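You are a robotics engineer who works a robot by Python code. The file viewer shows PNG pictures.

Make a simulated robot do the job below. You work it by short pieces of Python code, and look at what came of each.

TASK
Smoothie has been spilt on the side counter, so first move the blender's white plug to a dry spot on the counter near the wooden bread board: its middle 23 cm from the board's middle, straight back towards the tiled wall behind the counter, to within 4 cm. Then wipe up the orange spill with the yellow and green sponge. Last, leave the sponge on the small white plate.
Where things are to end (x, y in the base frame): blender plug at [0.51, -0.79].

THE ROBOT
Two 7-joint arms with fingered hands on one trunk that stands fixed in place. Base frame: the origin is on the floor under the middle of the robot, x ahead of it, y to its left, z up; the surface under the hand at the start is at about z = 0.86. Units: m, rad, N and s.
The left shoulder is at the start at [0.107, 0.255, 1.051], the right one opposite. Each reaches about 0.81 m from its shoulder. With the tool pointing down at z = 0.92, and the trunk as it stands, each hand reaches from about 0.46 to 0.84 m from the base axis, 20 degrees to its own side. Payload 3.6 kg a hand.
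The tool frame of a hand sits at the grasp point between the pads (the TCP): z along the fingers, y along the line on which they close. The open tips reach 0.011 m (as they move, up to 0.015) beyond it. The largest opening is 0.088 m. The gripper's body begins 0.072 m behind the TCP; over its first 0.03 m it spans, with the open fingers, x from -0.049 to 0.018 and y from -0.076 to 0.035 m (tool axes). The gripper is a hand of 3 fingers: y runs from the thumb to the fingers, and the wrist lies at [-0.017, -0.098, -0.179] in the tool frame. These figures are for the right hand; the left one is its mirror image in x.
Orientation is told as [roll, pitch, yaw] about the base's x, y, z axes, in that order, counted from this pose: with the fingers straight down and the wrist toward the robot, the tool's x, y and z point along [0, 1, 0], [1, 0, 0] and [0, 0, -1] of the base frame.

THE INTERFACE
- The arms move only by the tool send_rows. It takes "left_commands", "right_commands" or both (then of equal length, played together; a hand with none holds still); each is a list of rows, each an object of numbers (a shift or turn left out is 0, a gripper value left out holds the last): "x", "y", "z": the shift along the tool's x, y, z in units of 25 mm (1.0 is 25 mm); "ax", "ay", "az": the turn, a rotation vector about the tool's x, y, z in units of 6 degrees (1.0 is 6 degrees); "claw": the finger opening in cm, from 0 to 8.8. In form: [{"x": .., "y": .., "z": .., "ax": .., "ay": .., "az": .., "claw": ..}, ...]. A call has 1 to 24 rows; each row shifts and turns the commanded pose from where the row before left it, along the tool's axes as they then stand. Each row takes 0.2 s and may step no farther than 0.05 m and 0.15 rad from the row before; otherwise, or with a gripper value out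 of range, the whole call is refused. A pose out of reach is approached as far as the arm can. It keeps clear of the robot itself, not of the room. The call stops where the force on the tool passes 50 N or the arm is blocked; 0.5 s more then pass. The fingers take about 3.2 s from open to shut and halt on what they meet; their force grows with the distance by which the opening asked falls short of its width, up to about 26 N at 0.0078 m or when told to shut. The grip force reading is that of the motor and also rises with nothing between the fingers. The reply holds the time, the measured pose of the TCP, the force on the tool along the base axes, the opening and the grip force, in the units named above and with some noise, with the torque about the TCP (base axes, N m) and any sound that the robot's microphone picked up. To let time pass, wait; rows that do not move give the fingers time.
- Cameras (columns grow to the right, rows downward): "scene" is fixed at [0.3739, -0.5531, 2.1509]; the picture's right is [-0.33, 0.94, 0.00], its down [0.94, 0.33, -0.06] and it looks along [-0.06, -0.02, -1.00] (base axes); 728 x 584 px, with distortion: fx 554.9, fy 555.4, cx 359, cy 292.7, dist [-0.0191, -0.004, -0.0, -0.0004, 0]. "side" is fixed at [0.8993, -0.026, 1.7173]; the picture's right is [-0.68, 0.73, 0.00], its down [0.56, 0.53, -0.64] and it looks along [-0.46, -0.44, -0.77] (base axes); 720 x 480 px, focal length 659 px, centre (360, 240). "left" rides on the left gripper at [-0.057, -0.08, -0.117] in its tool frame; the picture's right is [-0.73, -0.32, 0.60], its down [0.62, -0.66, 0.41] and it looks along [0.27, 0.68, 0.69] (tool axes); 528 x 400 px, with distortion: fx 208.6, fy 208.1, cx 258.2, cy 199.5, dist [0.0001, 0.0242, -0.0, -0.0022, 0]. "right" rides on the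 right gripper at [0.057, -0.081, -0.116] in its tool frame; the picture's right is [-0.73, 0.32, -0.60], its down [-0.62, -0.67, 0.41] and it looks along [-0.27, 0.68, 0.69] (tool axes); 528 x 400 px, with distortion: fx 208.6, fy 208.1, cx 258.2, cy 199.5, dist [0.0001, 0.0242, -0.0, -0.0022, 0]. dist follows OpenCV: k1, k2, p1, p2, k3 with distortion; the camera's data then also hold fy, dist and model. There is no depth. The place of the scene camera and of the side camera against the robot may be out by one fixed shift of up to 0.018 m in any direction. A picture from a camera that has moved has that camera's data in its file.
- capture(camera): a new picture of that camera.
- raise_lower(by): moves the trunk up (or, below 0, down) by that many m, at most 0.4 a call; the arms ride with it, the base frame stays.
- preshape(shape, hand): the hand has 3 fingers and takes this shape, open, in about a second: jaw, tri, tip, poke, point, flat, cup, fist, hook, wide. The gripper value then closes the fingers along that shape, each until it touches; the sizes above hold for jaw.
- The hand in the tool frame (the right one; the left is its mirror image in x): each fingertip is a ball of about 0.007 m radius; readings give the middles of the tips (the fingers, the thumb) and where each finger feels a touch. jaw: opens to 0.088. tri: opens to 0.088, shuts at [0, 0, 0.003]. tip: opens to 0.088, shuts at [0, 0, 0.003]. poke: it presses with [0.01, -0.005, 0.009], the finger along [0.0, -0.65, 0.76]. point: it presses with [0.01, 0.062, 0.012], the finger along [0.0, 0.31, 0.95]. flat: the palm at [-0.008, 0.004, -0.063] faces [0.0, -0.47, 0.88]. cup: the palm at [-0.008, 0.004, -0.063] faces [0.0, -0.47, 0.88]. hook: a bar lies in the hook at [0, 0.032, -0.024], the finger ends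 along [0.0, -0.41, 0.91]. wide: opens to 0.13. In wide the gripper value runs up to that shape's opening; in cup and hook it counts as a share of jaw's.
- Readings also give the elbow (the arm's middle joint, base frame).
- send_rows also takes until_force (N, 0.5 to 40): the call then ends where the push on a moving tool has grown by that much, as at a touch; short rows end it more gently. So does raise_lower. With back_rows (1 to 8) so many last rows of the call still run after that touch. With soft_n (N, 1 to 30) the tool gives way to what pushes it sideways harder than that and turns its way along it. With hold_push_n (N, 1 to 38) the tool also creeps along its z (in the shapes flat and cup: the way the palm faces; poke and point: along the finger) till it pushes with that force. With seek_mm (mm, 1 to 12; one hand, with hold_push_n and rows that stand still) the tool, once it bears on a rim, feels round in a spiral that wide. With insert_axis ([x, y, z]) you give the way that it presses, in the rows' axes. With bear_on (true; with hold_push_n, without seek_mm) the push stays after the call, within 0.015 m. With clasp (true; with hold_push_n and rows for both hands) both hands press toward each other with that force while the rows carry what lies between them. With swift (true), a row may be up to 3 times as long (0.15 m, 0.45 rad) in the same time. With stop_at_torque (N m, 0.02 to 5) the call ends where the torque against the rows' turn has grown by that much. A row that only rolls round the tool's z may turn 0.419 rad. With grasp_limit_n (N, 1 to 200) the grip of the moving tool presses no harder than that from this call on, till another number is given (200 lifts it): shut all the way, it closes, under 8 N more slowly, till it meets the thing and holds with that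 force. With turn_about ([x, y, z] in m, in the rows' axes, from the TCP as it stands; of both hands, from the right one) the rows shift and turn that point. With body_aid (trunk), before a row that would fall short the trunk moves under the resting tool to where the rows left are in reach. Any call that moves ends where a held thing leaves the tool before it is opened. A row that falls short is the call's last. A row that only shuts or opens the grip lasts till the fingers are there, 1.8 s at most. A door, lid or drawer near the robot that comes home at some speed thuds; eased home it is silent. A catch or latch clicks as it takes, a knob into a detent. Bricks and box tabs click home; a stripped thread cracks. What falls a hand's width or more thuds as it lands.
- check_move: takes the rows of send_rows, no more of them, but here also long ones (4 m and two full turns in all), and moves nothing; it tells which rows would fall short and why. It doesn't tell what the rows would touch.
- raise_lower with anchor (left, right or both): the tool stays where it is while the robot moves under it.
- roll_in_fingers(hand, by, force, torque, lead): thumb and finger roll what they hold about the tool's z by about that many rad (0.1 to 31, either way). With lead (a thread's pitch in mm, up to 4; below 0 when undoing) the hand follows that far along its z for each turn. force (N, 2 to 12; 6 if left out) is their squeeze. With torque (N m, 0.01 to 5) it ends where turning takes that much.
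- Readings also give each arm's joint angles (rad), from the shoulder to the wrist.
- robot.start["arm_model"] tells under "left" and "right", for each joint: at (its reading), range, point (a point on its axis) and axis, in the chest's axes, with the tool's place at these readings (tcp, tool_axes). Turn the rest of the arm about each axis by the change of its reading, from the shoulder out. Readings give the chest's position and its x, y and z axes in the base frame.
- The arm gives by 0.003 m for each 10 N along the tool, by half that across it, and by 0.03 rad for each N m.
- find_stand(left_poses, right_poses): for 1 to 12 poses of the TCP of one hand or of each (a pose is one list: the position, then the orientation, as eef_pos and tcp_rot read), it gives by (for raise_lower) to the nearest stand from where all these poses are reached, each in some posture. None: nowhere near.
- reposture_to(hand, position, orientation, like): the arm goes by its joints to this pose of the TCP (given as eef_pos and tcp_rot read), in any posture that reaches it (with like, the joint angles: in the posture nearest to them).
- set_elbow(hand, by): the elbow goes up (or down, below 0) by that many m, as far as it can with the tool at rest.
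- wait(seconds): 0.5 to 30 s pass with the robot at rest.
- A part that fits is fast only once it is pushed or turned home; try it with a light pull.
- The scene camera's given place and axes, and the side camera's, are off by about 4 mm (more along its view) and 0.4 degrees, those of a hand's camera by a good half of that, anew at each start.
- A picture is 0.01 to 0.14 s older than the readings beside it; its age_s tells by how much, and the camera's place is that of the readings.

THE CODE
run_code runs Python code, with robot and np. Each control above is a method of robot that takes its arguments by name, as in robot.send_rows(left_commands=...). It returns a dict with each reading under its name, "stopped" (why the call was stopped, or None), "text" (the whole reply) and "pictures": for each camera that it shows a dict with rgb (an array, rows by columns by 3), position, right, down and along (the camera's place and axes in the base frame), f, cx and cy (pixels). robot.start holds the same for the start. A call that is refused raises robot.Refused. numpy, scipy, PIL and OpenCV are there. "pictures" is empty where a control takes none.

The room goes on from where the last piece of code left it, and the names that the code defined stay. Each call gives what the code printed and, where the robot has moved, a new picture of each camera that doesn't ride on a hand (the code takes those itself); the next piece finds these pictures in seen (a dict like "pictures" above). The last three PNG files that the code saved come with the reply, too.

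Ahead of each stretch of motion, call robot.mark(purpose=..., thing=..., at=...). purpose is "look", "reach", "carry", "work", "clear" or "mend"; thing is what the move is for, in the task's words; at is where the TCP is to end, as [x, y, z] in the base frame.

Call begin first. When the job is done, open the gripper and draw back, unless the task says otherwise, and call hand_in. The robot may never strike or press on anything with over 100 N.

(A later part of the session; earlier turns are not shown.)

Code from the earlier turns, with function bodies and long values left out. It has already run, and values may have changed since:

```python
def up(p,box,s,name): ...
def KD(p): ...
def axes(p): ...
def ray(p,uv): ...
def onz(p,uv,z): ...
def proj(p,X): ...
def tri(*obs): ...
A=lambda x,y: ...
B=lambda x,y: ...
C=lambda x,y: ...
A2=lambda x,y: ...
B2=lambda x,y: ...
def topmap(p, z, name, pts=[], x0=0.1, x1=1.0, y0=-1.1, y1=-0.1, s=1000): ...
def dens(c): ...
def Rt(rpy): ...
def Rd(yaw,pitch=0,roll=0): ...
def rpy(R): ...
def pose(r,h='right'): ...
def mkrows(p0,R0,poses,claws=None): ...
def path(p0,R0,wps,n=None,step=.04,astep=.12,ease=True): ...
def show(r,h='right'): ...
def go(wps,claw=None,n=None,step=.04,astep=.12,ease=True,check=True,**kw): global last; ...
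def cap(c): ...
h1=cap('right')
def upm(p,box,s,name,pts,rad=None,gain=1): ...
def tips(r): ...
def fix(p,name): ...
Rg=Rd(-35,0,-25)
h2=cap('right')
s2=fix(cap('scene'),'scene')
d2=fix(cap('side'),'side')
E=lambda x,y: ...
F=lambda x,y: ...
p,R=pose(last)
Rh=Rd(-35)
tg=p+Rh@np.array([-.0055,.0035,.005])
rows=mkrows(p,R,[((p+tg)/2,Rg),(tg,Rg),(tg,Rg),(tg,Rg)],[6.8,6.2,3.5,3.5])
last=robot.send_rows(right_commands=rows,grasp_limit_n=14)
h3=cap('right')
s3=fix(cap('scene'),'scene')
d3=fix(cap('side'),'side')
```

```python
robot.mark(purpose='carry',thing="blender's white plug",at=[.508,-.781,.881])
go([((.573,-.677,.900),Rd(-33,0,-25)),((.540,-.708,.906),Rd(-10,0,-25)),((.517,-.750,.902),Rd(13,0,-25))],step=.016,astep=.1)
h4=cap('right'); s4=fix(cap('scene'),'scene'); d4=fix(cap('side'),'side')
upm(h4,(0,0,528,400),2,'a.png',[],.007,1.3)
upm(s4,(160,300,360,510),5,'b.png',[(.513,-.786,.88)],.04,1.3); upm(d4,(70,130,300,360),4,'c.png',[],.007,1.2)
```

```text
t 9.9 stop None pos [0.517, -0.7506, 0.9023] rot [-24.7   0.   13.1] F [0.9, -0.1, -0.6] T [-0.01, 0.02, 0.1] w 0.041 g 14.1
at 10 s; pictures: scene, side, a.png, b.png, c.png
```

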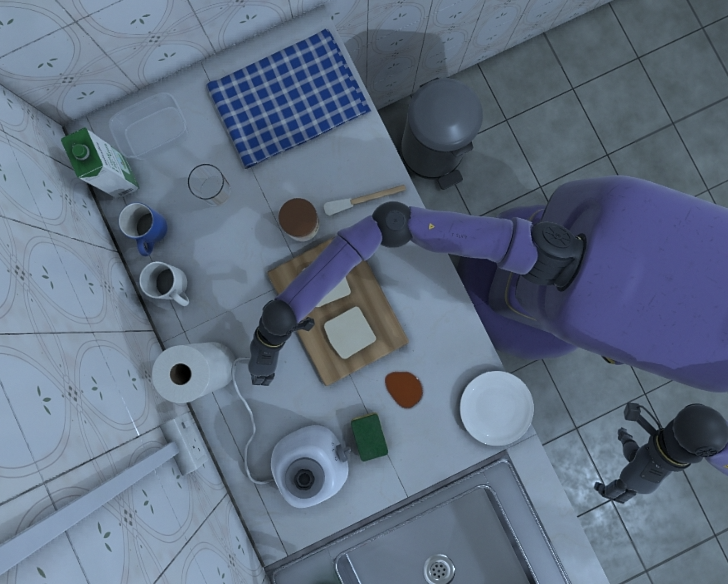

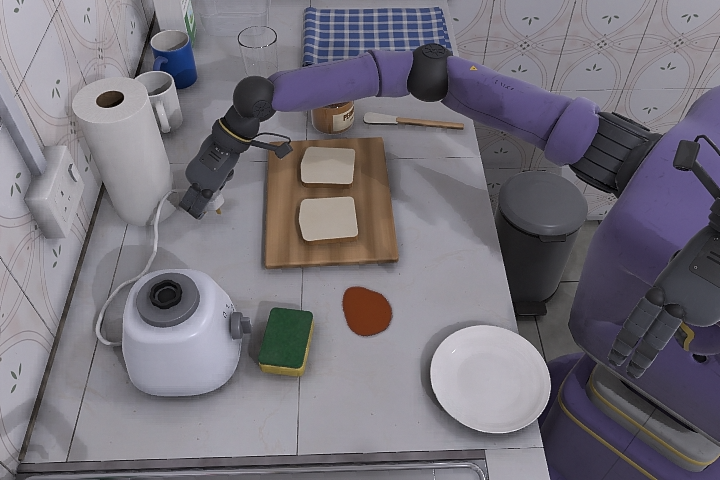

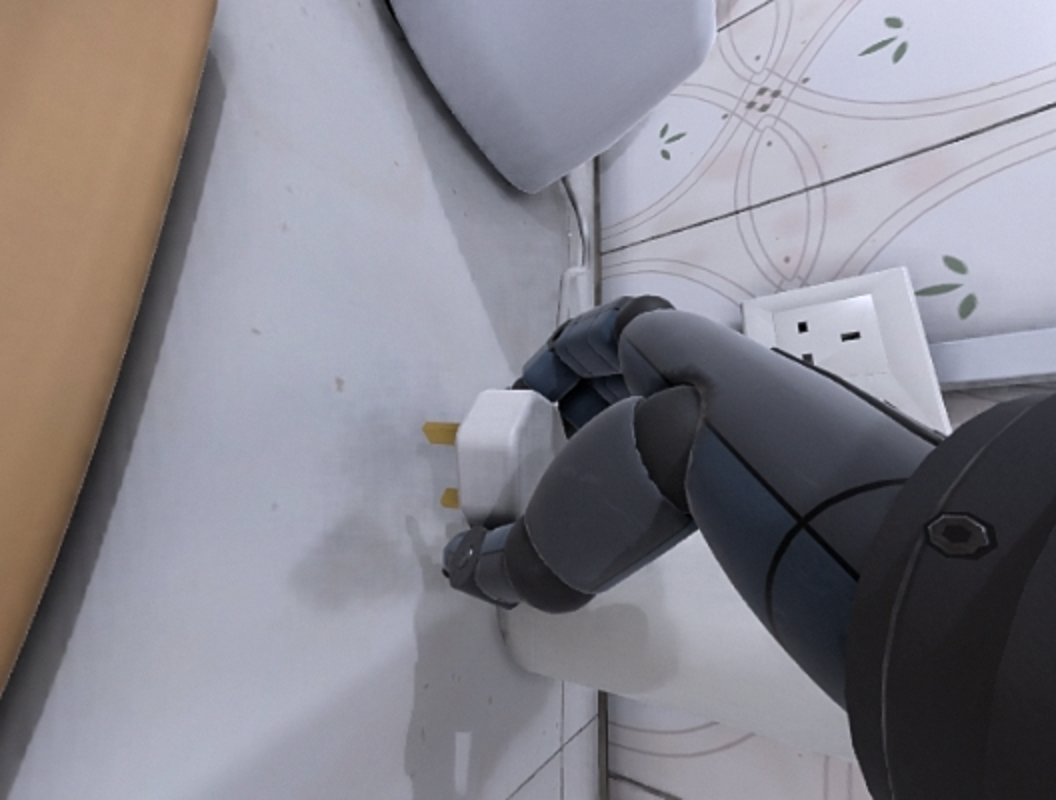

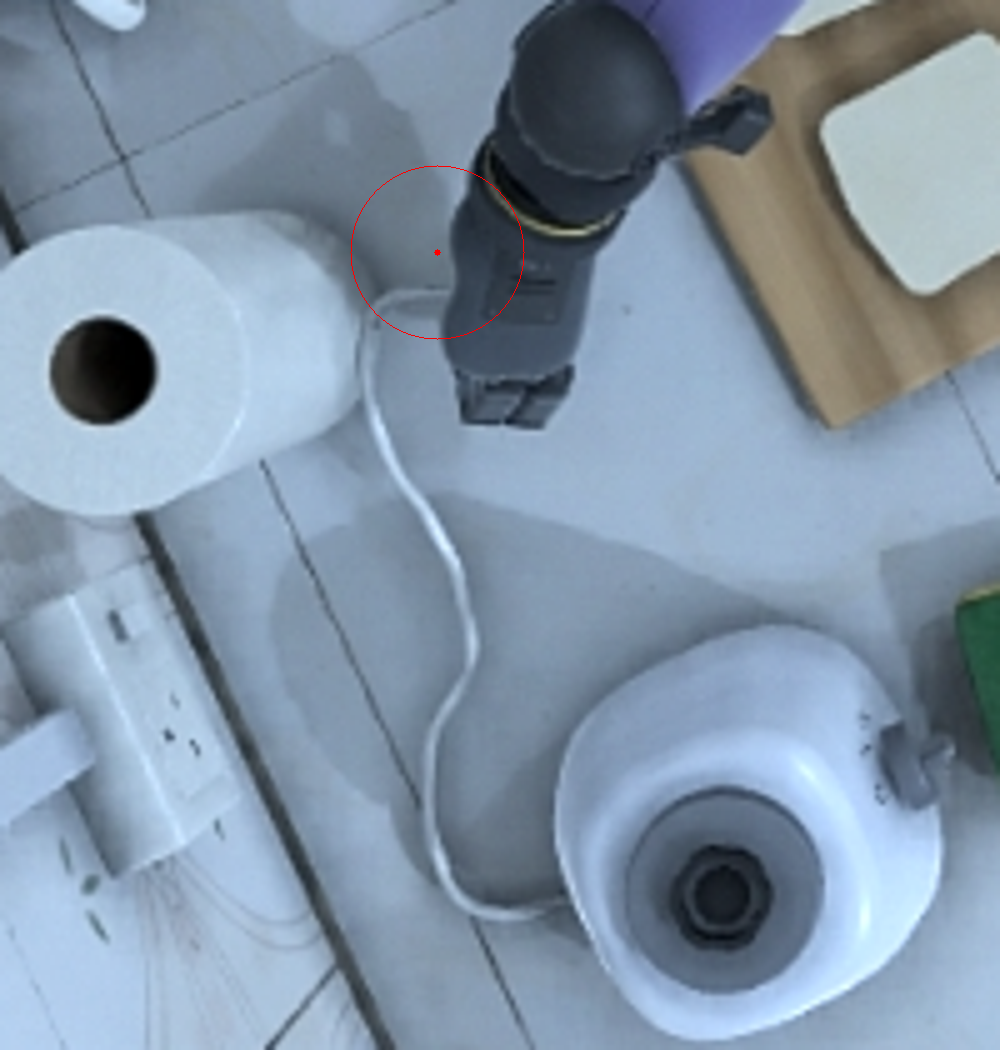

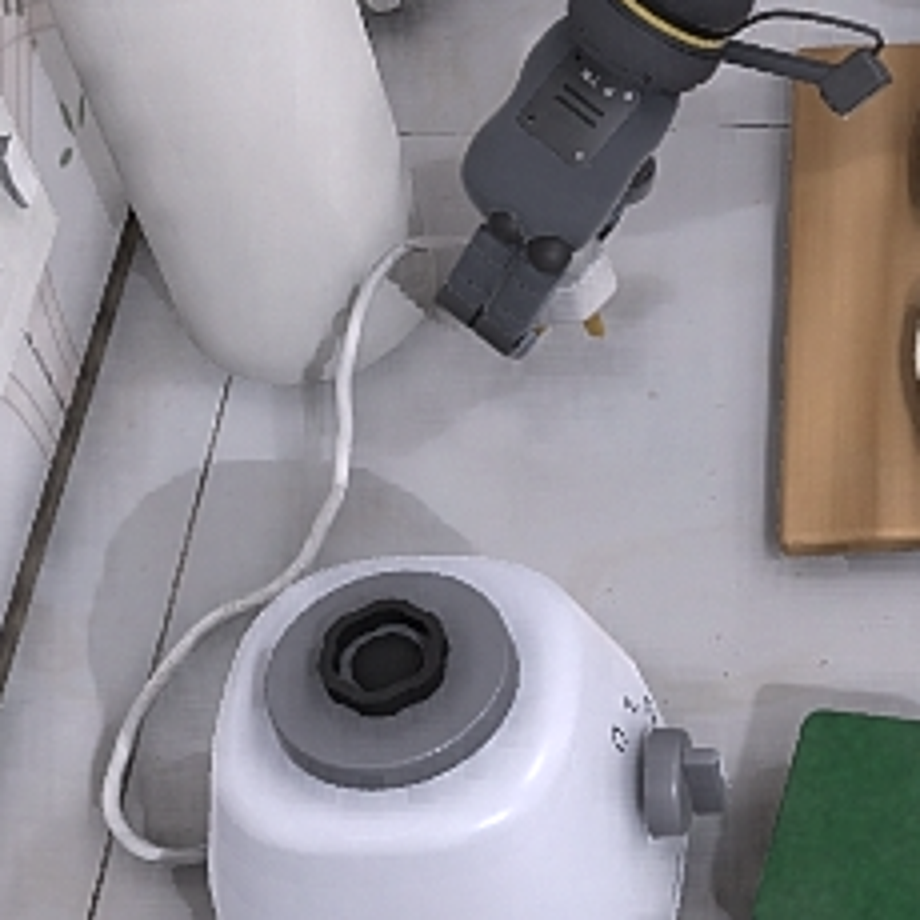

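```python
Rp=Rd(15,0,-25.3)
robot.mark(purpose='carry',thing="blender's white plug",at=[.503,-.780,.880])
go([((.505,-.776,.894),Rp),((.503,-.780,.885),Rp)],step=.012)
p,R=pose(last)
go([((p[0],p[1],.878),R)],n=3,ease=False,until_force=2)
h5=cap('right'); s5=fix(cap('scene'),'scene'); d5=fix(cap('side'),'side')
upm(h5,(130,130,370,370),4,'a.png',[],.007,1.3)
upm(s5,(160,300,360,510),5,'b.png',[(.513,-.786,.88)],.04,1.3); upm(d5,(70,130,300,360),4,'c.png',[],.007,1.2)
```

```text
t 11.6 stop None pos [0.5024, -0.7802, 0.885] rot [-25.3   0.3  15.2] F [1.6, 1.1, -0.7] T [0.0, 0.03, 0.07] w 0.0363 g 4.9
t 12.7 stop None pos [0.5039, -0.7801, 0.8773] rot [-25.3   0.3  15.2] F [1.4, 0.9, -1.1] T [-0.06, -0.01, 0.11] w 0.0365 g 6.0
at 13 s; pictures: scene, side, a.png, b.png, c.png
```

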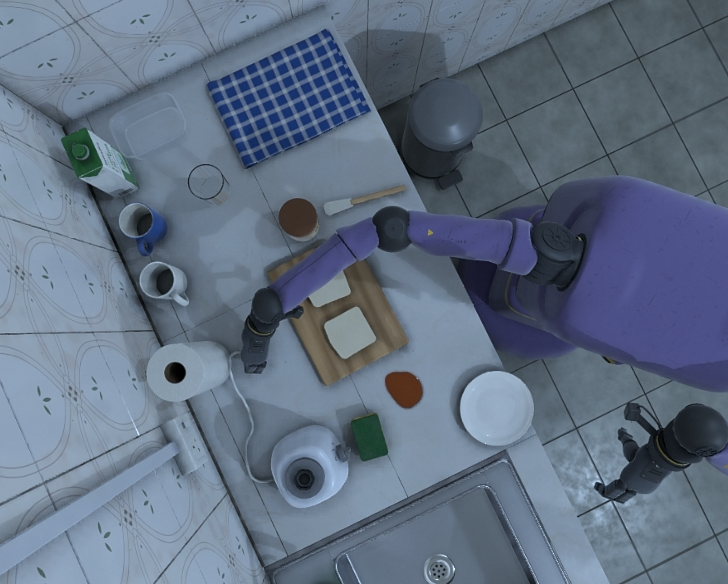

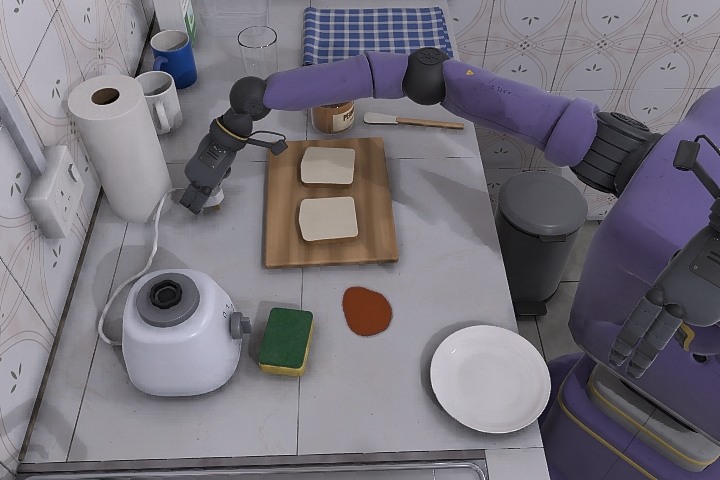

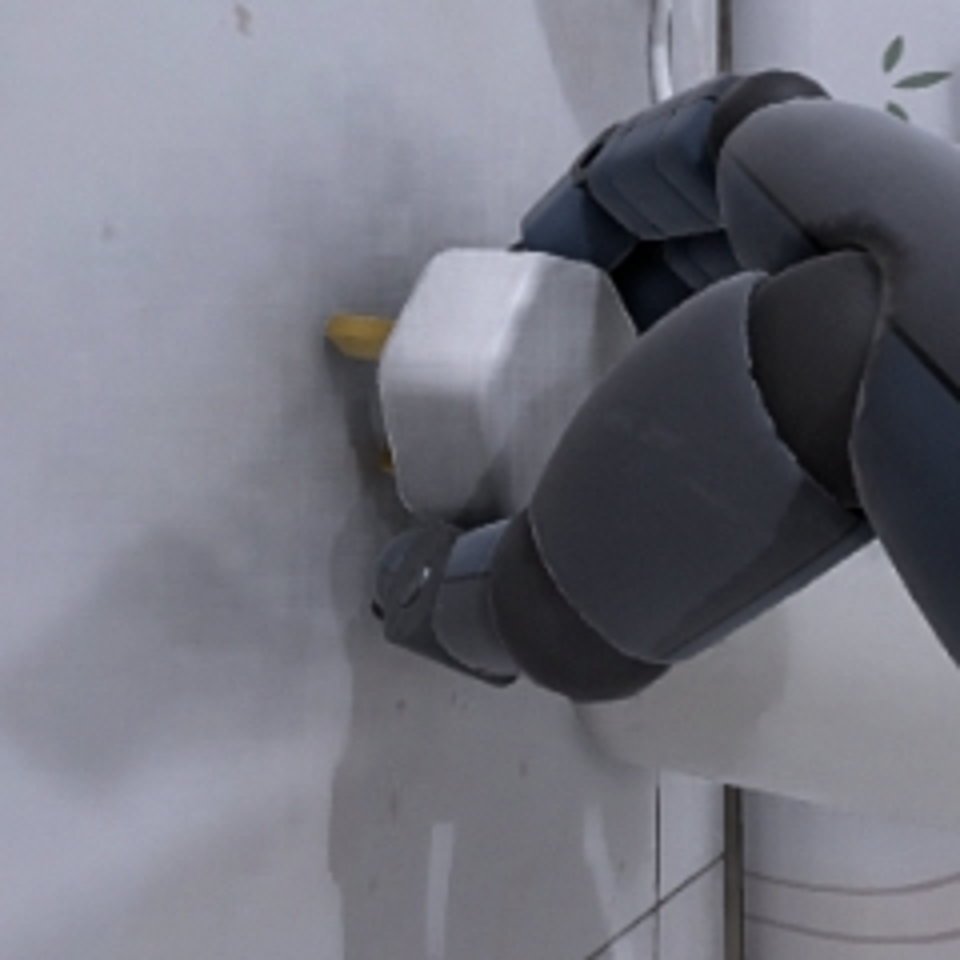

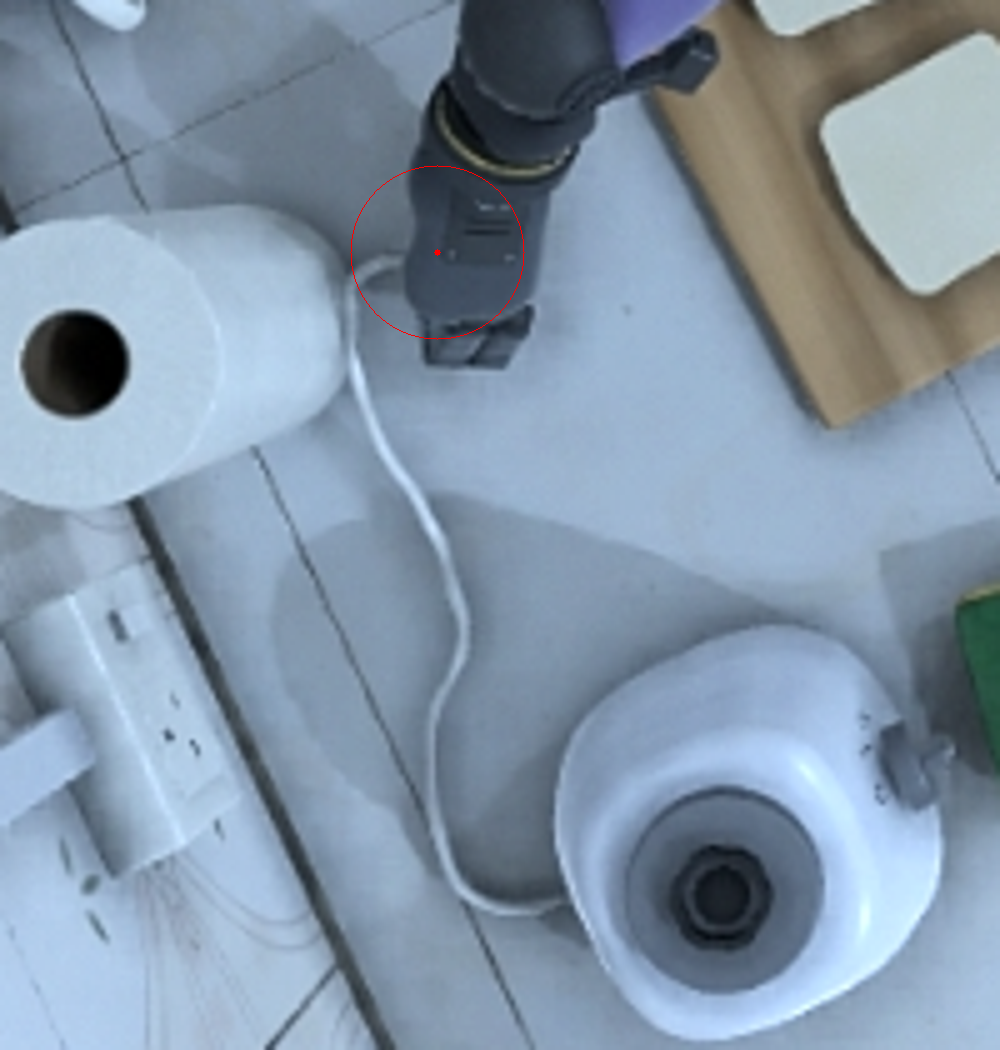

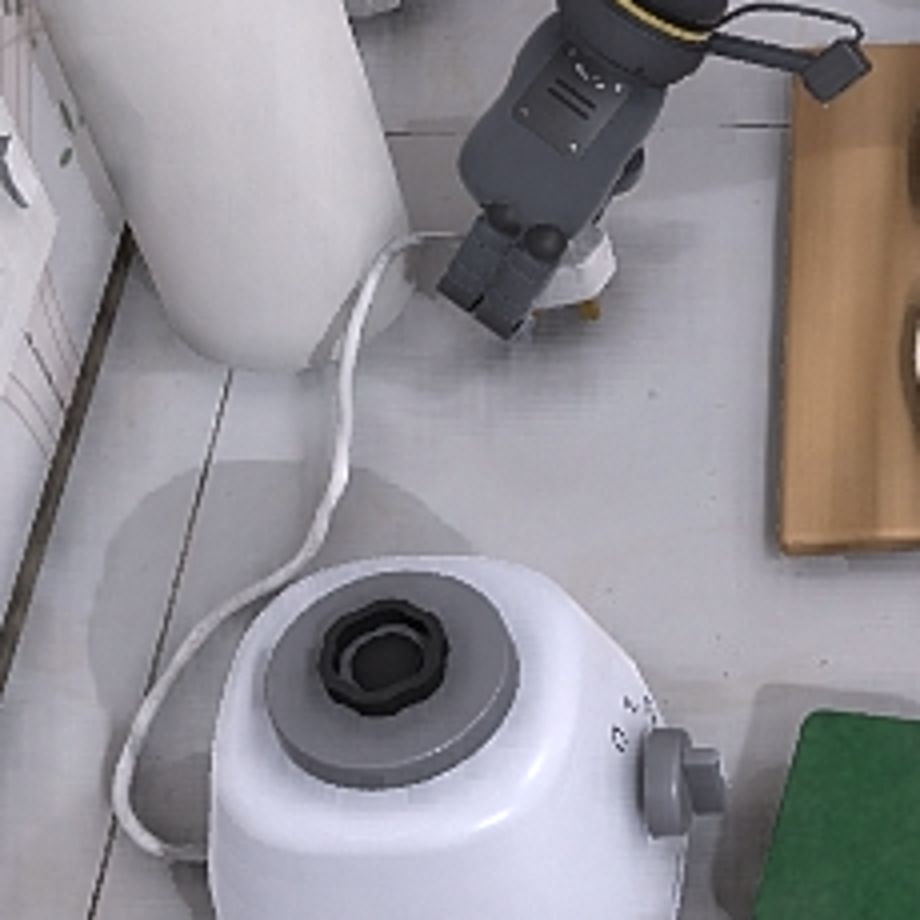

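```python
print(last['text'][last['text'].find('right_eef'):])
last=robot.wait(seconds=1.5); print(last['text'])
h6=cap('right'); s6=fix(cap('scene'),'scene'); d6=fix(cap('side'),'side')
upm(h6,(130,130,370,370),4,'a.png',[],.007,1.3)
topmap(s6,.875,'b.png',[(.51,-.79,.04),(.51,-.79,.002)],.35,.85,-1.0,-.5,2000)
upm(d6,(150,160,240,240),10,'c.png',[],.007,1.2)
```

```text
right_eef_pos: [0.5039, -0.7801, 0.8773]
right_tcp_rot: [-0.442, 0.005, 0.265]
right_ft_force: [1.4, 0.9, -1.1]
right_wrist_torque: [-0.06, -0.01, 0.11]
right_width: 0.0365
right_gripper_force: 6.0
right_shape: jaw
right_fingertips: [[0.0098, 0.0272, 0.003], [-0.0102, 0.0256, 0.0031], [-0.0003, -0.0248, 0.0015]]
right_touch: [[0.0072, 0.0263, -0.0089], [-0.0055, 0.0257, -0.0106], [0.0014, -0.0183, 0.0012]]
right_joint angles: [-0.81, 1.679, 0.923, 0.904, 2.005, -0.798, -1.136]
right_elbow: [0.1669, -0.5597, 1.0642]
right joints allow a turn about the tool's z of: [2.793, -0.349]
trunk travel left (down, up): [-0.197, 0.561]
chest position: [0.0925, -0.0027, 1.0536]
chest axes: [[0.9728, 0.0004, -0.2316], [0.0, 1.0, 0.0019], [0.2316, -0.0018, 0.9728]]
time_s: 14.2
left_eef_pos: [0.4481, -0.0613, 1.169]
left_tcp_rot: [0.003, 0.002, -0.001]
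left_ft_force: [0.9, -0.2, 0.7]
left_mean force: [0.13, 0.02, 0.11]
left_wrist_torque: [0.01, 0.0, 0.01]
left_width: 0.0876
left_gripper_force: 0.1
left_shape: jaw
left_fingertips: [[-0.0096, 0.0511, 0.0032], [0.0101, 0.0509, 0.003], [-0.001, -0.0504, 0.0011]]
left_joint angles: [2.332, -0.045, -1.11, 1.464, 1.389, -2.018, 1.442]
left_elbow: [0.3676, 0.2135, 1.2204]
right_eef_pos: [0.5039, -0.7801, 0.8774]
right_tcp_rot: [-0.442, 0.003, 0.265]
right_ft_force: [1.8, 1.2, -0.6]
right_mean force: [1.06, 1.31, -0.44]
right_wrist_torque: [-0.05, 0.02, 0.09]
right_width: 0.0369
right_gripper_force: 7.2
right_shape: jaw
right_fingertips: [[0.0098, 0.0272, 0.003], [-0.0102, 0.0256, 0.0031], [-0.0003, -0.0248, 0.0015]]
right_touch: [[0.0086, 0.0267, -0.0092], [-0.0049, 0.026, -0.0106], [0.0008, -0.0205, 0.0012]]
right_joint angles: [-0.81, 1.677, 0.923, 0.904, 2.005, -0.798, -1.134]
right_elbow: [0.1669, -0.5597, 1.0642]
trunk travel left (down, up): [-0.197, 0.561]
chest position: [0.0925, -0.0027, 1.0536]
chest axes: [[0.9728, 0.0004, -0.2316], [0.0, 1.0, 0.0019], [0.2316, -0.0018, 0.9728]]
at 14 s; pictures: scene, side, a.png, b.png, c.png
```

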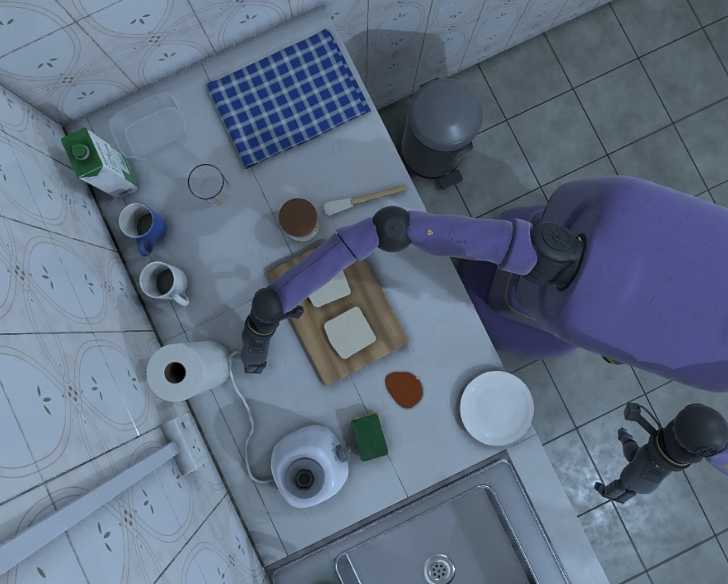

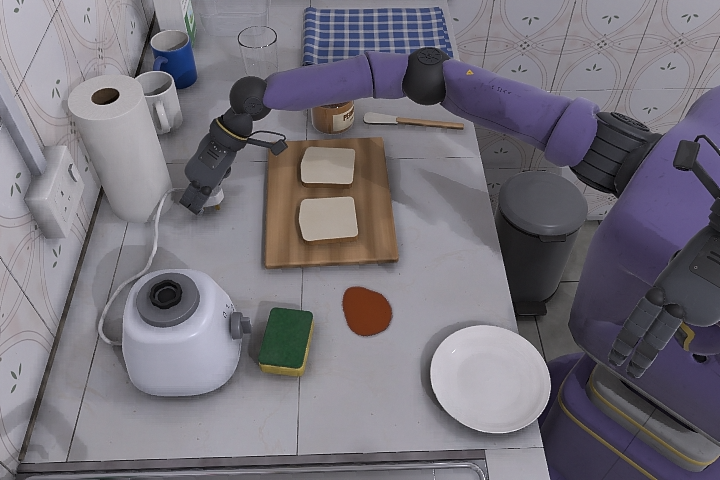

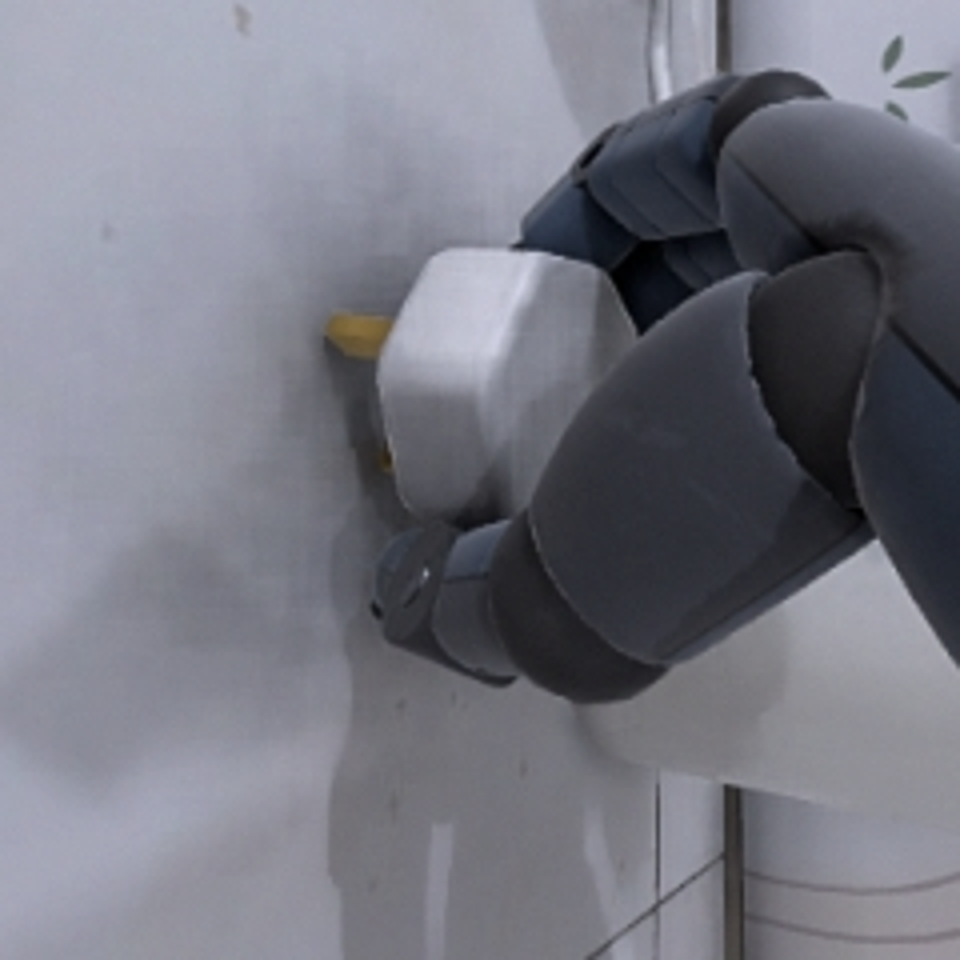

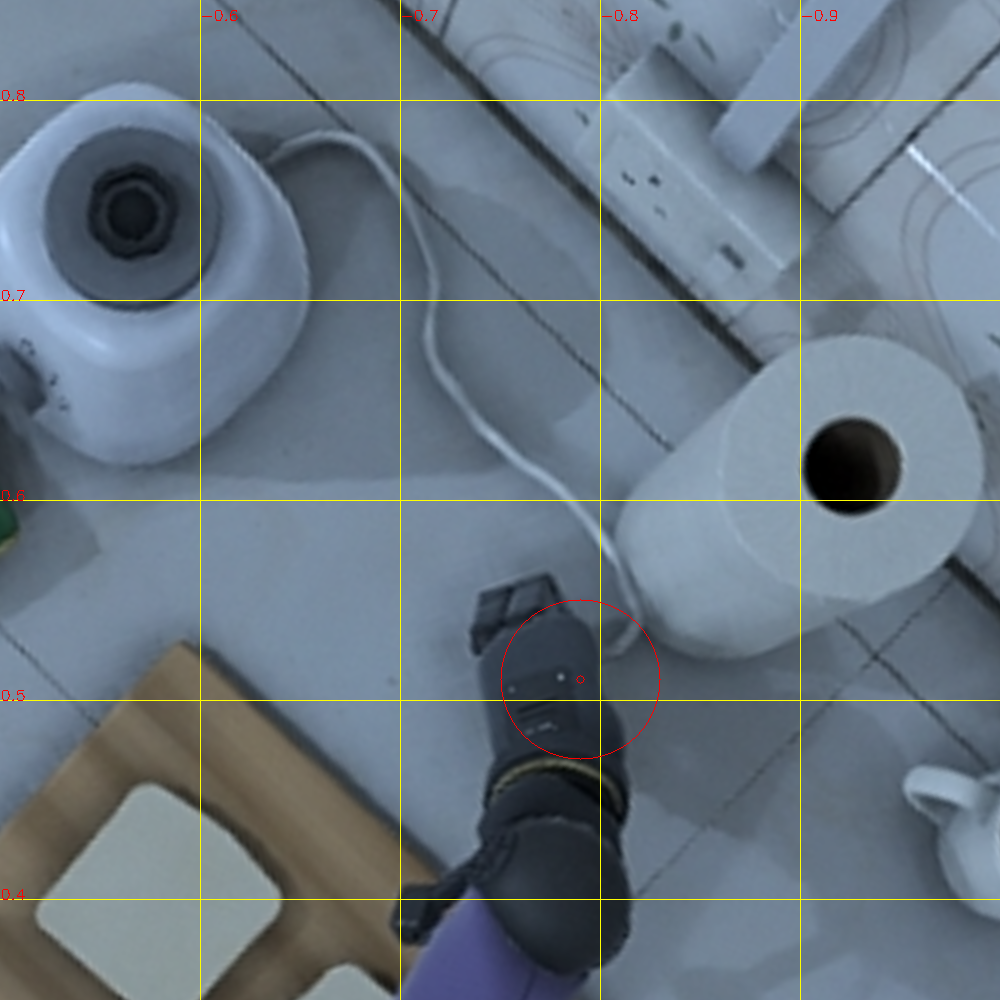

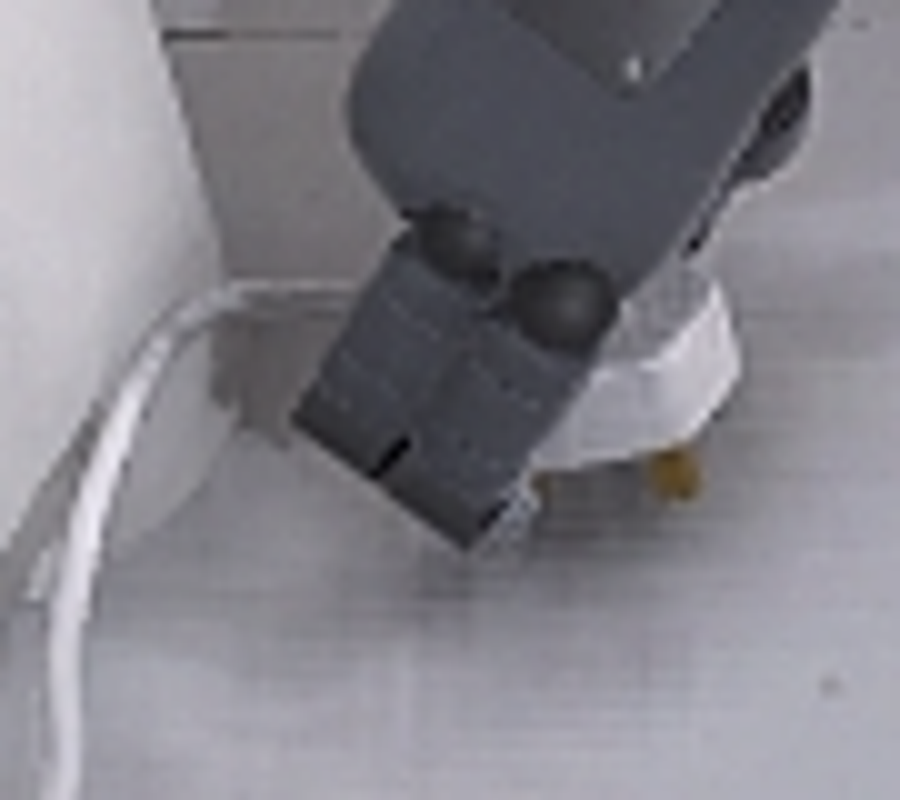

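```python
p,R=pose(last)
Rp=Rd(24,0,-25.3)
robot.mark(purpose='carry',thing="blender's white plug",at=[.504,-.780,.875])
ps=path(p,R,[((.504,-.780,.875),Rp)],n=4,ease=False)
rows=mkrows(p,R,ps)+[{},{},{},{}]
print(robot.check_move(right_commands=rows)['text'])
last=robot.send_rows(right_commands=rows,until_force=4); print(last['stopped'],last['text'][last['text'].find('right_eef'):])
h6=cap('right'); s6=fix(cap('scene'),'scene'); d6=fix(cap('side'),'side')
upm(h6,(130,130,370,370),4,'a.png',[],.007,1.3)
topmap(s6,.875,'b.png',[(.51,-.79,.04),(.51,-.79,.002)],.35,.85,-1.0,-.5,2000)
upm(d6,(150,160,240,240),10,'c.png',[],.007,1.2)
```

```text
every row is in reach
right fingertips at the last pose, as now bent (base frame): [[0.523, -0.763, 0.869], [0.531, -0.779, 0.878], [0.48, -0.791, 0.875]]
None right_eef_pos: [0.5036, -0.7806, 0.8765]
right_tcp_rot: [-0.447, -0.002, 0.416]
right_ft_force: [1.0, 0.3, 2.0]
right_mean force: [1.36, 0.84, 1.31]
right_wrist_torque: [0.01, 0.05, 0.02]
right_width: 0.0369
right_gripper_force: 6.2
right_shape: jaw
right_fingertips: [[0.0098, 0.0272, 0.003], [-0.0102, 0.0256, 0.0031], [-0.0003, -0.0248, 0.0015]]
right_touch: [[0.0083, 0.027, -0.0095], [-0.0053, 0.0267, -0.0114], [0.0008, -0.0187, 0.0013]]
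right_joint angles: [-0.892, 1.717, 0.953, 0.778, 2.246, -0.874, -1.443]
right_elbow: [0.178, -0.5595, 1.0642]
right joints allow a turn about the tool's z of: [0.524, -0.175]
trunk travel left (down, up): [-0.197, 0.561]
chest position: [0.0924, -0.0026, 1.0536]
chest axes: [[0.9728, 0.0004, -0.2315], [0.0, 1.0, 0.0018], [0.2315, -0.0017, 0.9728]]
at 16 s; pictures: scene, side, a.png, b.png, c.png
```

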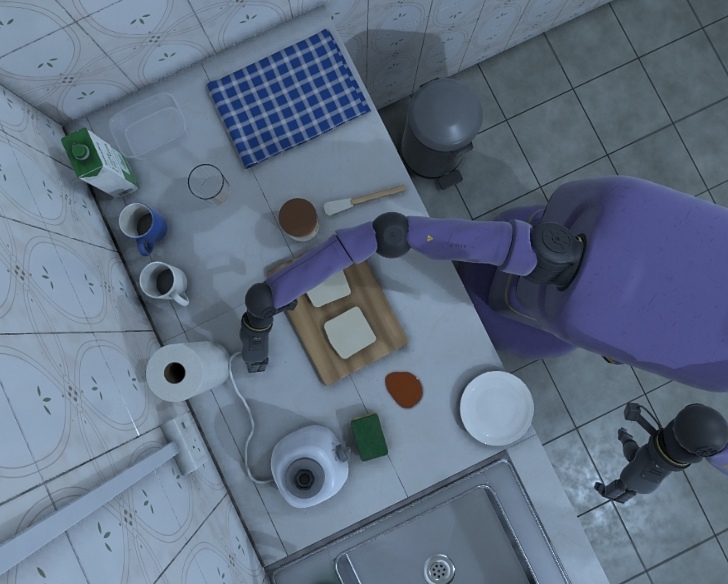

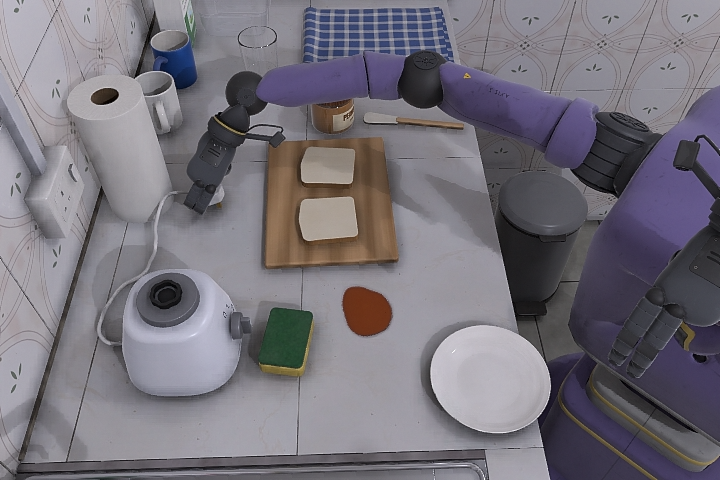

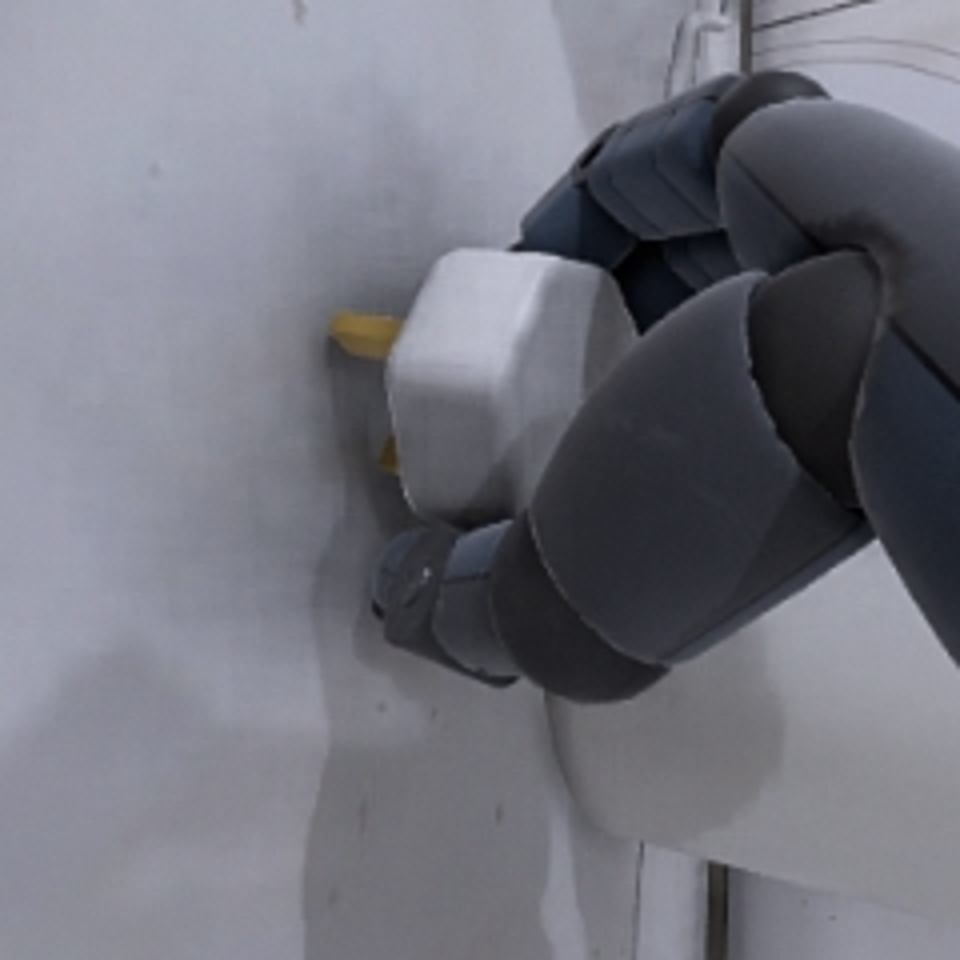

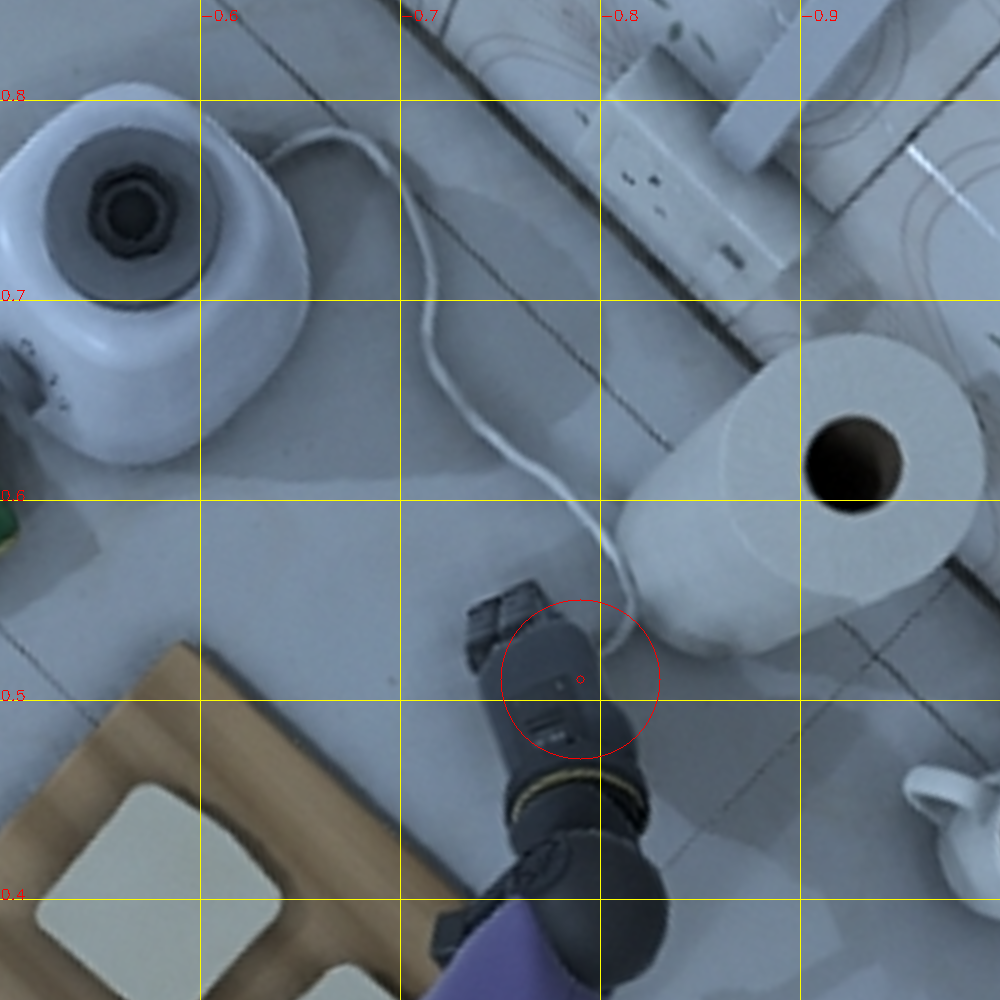

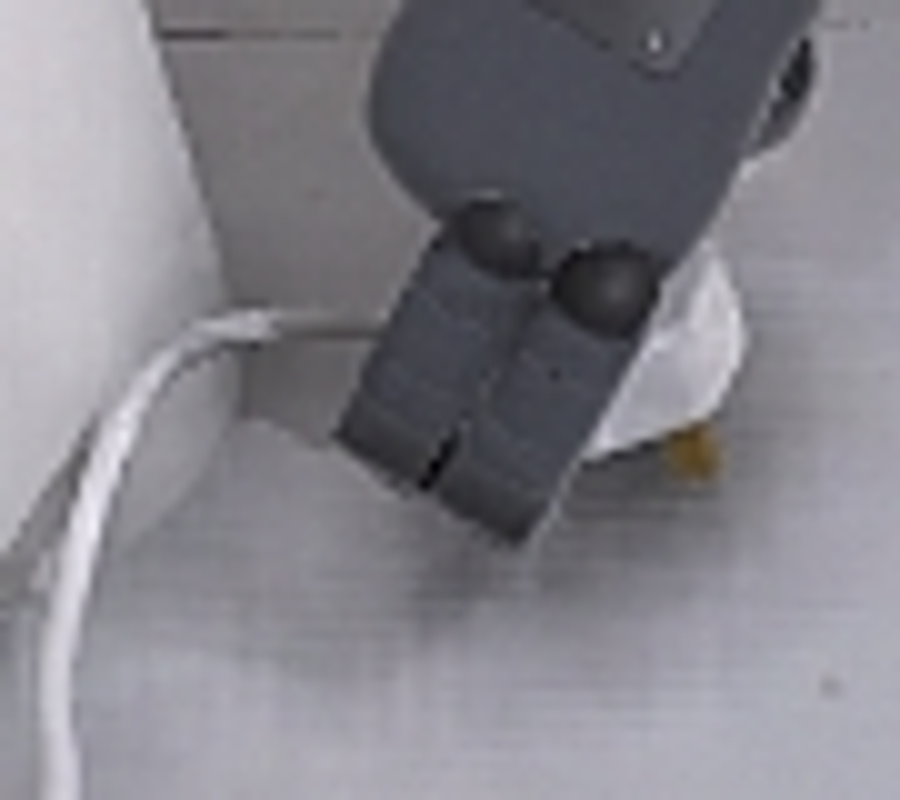

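```python
robot.mark(purpose='clear',thing="blender's white plug",at=[.504,-.780,.876])
last=robot.send_rows(right_commands=[{'claw':4.2},{'claw':4.8},{'claw':5.6},{'claw':7.0}]); print(last['stopped'],last['text'][last['text'].find('right_eef'):])
h7=cap('right'); s7=fix(cap('scene'),'scene'); d7=fix(cap('side'),'side')
upm(h7,(130,130,370,370),4,'a.png',[],.007,1.3)
topmap(s7,.875,'b.png',[(.51,-.79,.04),(.51,-.79,.002)],.35,.85,-1.0,-.5,2000)
upm(d7,(150,160,240,240),10,'c.png',[],.007,1.2)
```

```text
None right_eef_pos: [0.502, -0.7808, 0.8756]
right_tcp_rot: [-0.445, -0.002, 0.413]
right_ft_force: [1.0, 0.4, 0.1]
right_mean force: [0.5, 0.27, 0.25]
right_wrist_torque: [0.02, -0.01, 0.0]
right_width: 0.0714
right_gripper_force: 0.1
right_shape: jaw
right_fingertips: [[0.0097, 0.0443, 0.0039], [-0.0109, 0.0437, 0.0043], [-0.0003, -0.0444, 0.002]]
right_touch: [-, [-0.0085, 0.0395, -0.0161], -]
right_joint angles: [-0.887, 1.71, 0.953, 0.789, 2.238, -0.873, -1.436]
right_elbow: [0.1748, -0.5601, 1.0645]
right joints allow a turn about the tool's z of: [0.524, -0.175]
trunk travel left (down, up): [-0.197, 0.561]
chest position: [0.0924, -0.0028, 1.0536]
chest axes: [[0.9728, 0.0005, -0.2315], [0.0, 1.0, 0.002], [0.2315, -0.0019, 0.9728]]
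at 19 s; pictures: scene, side, a.png, b.png, c.png
```

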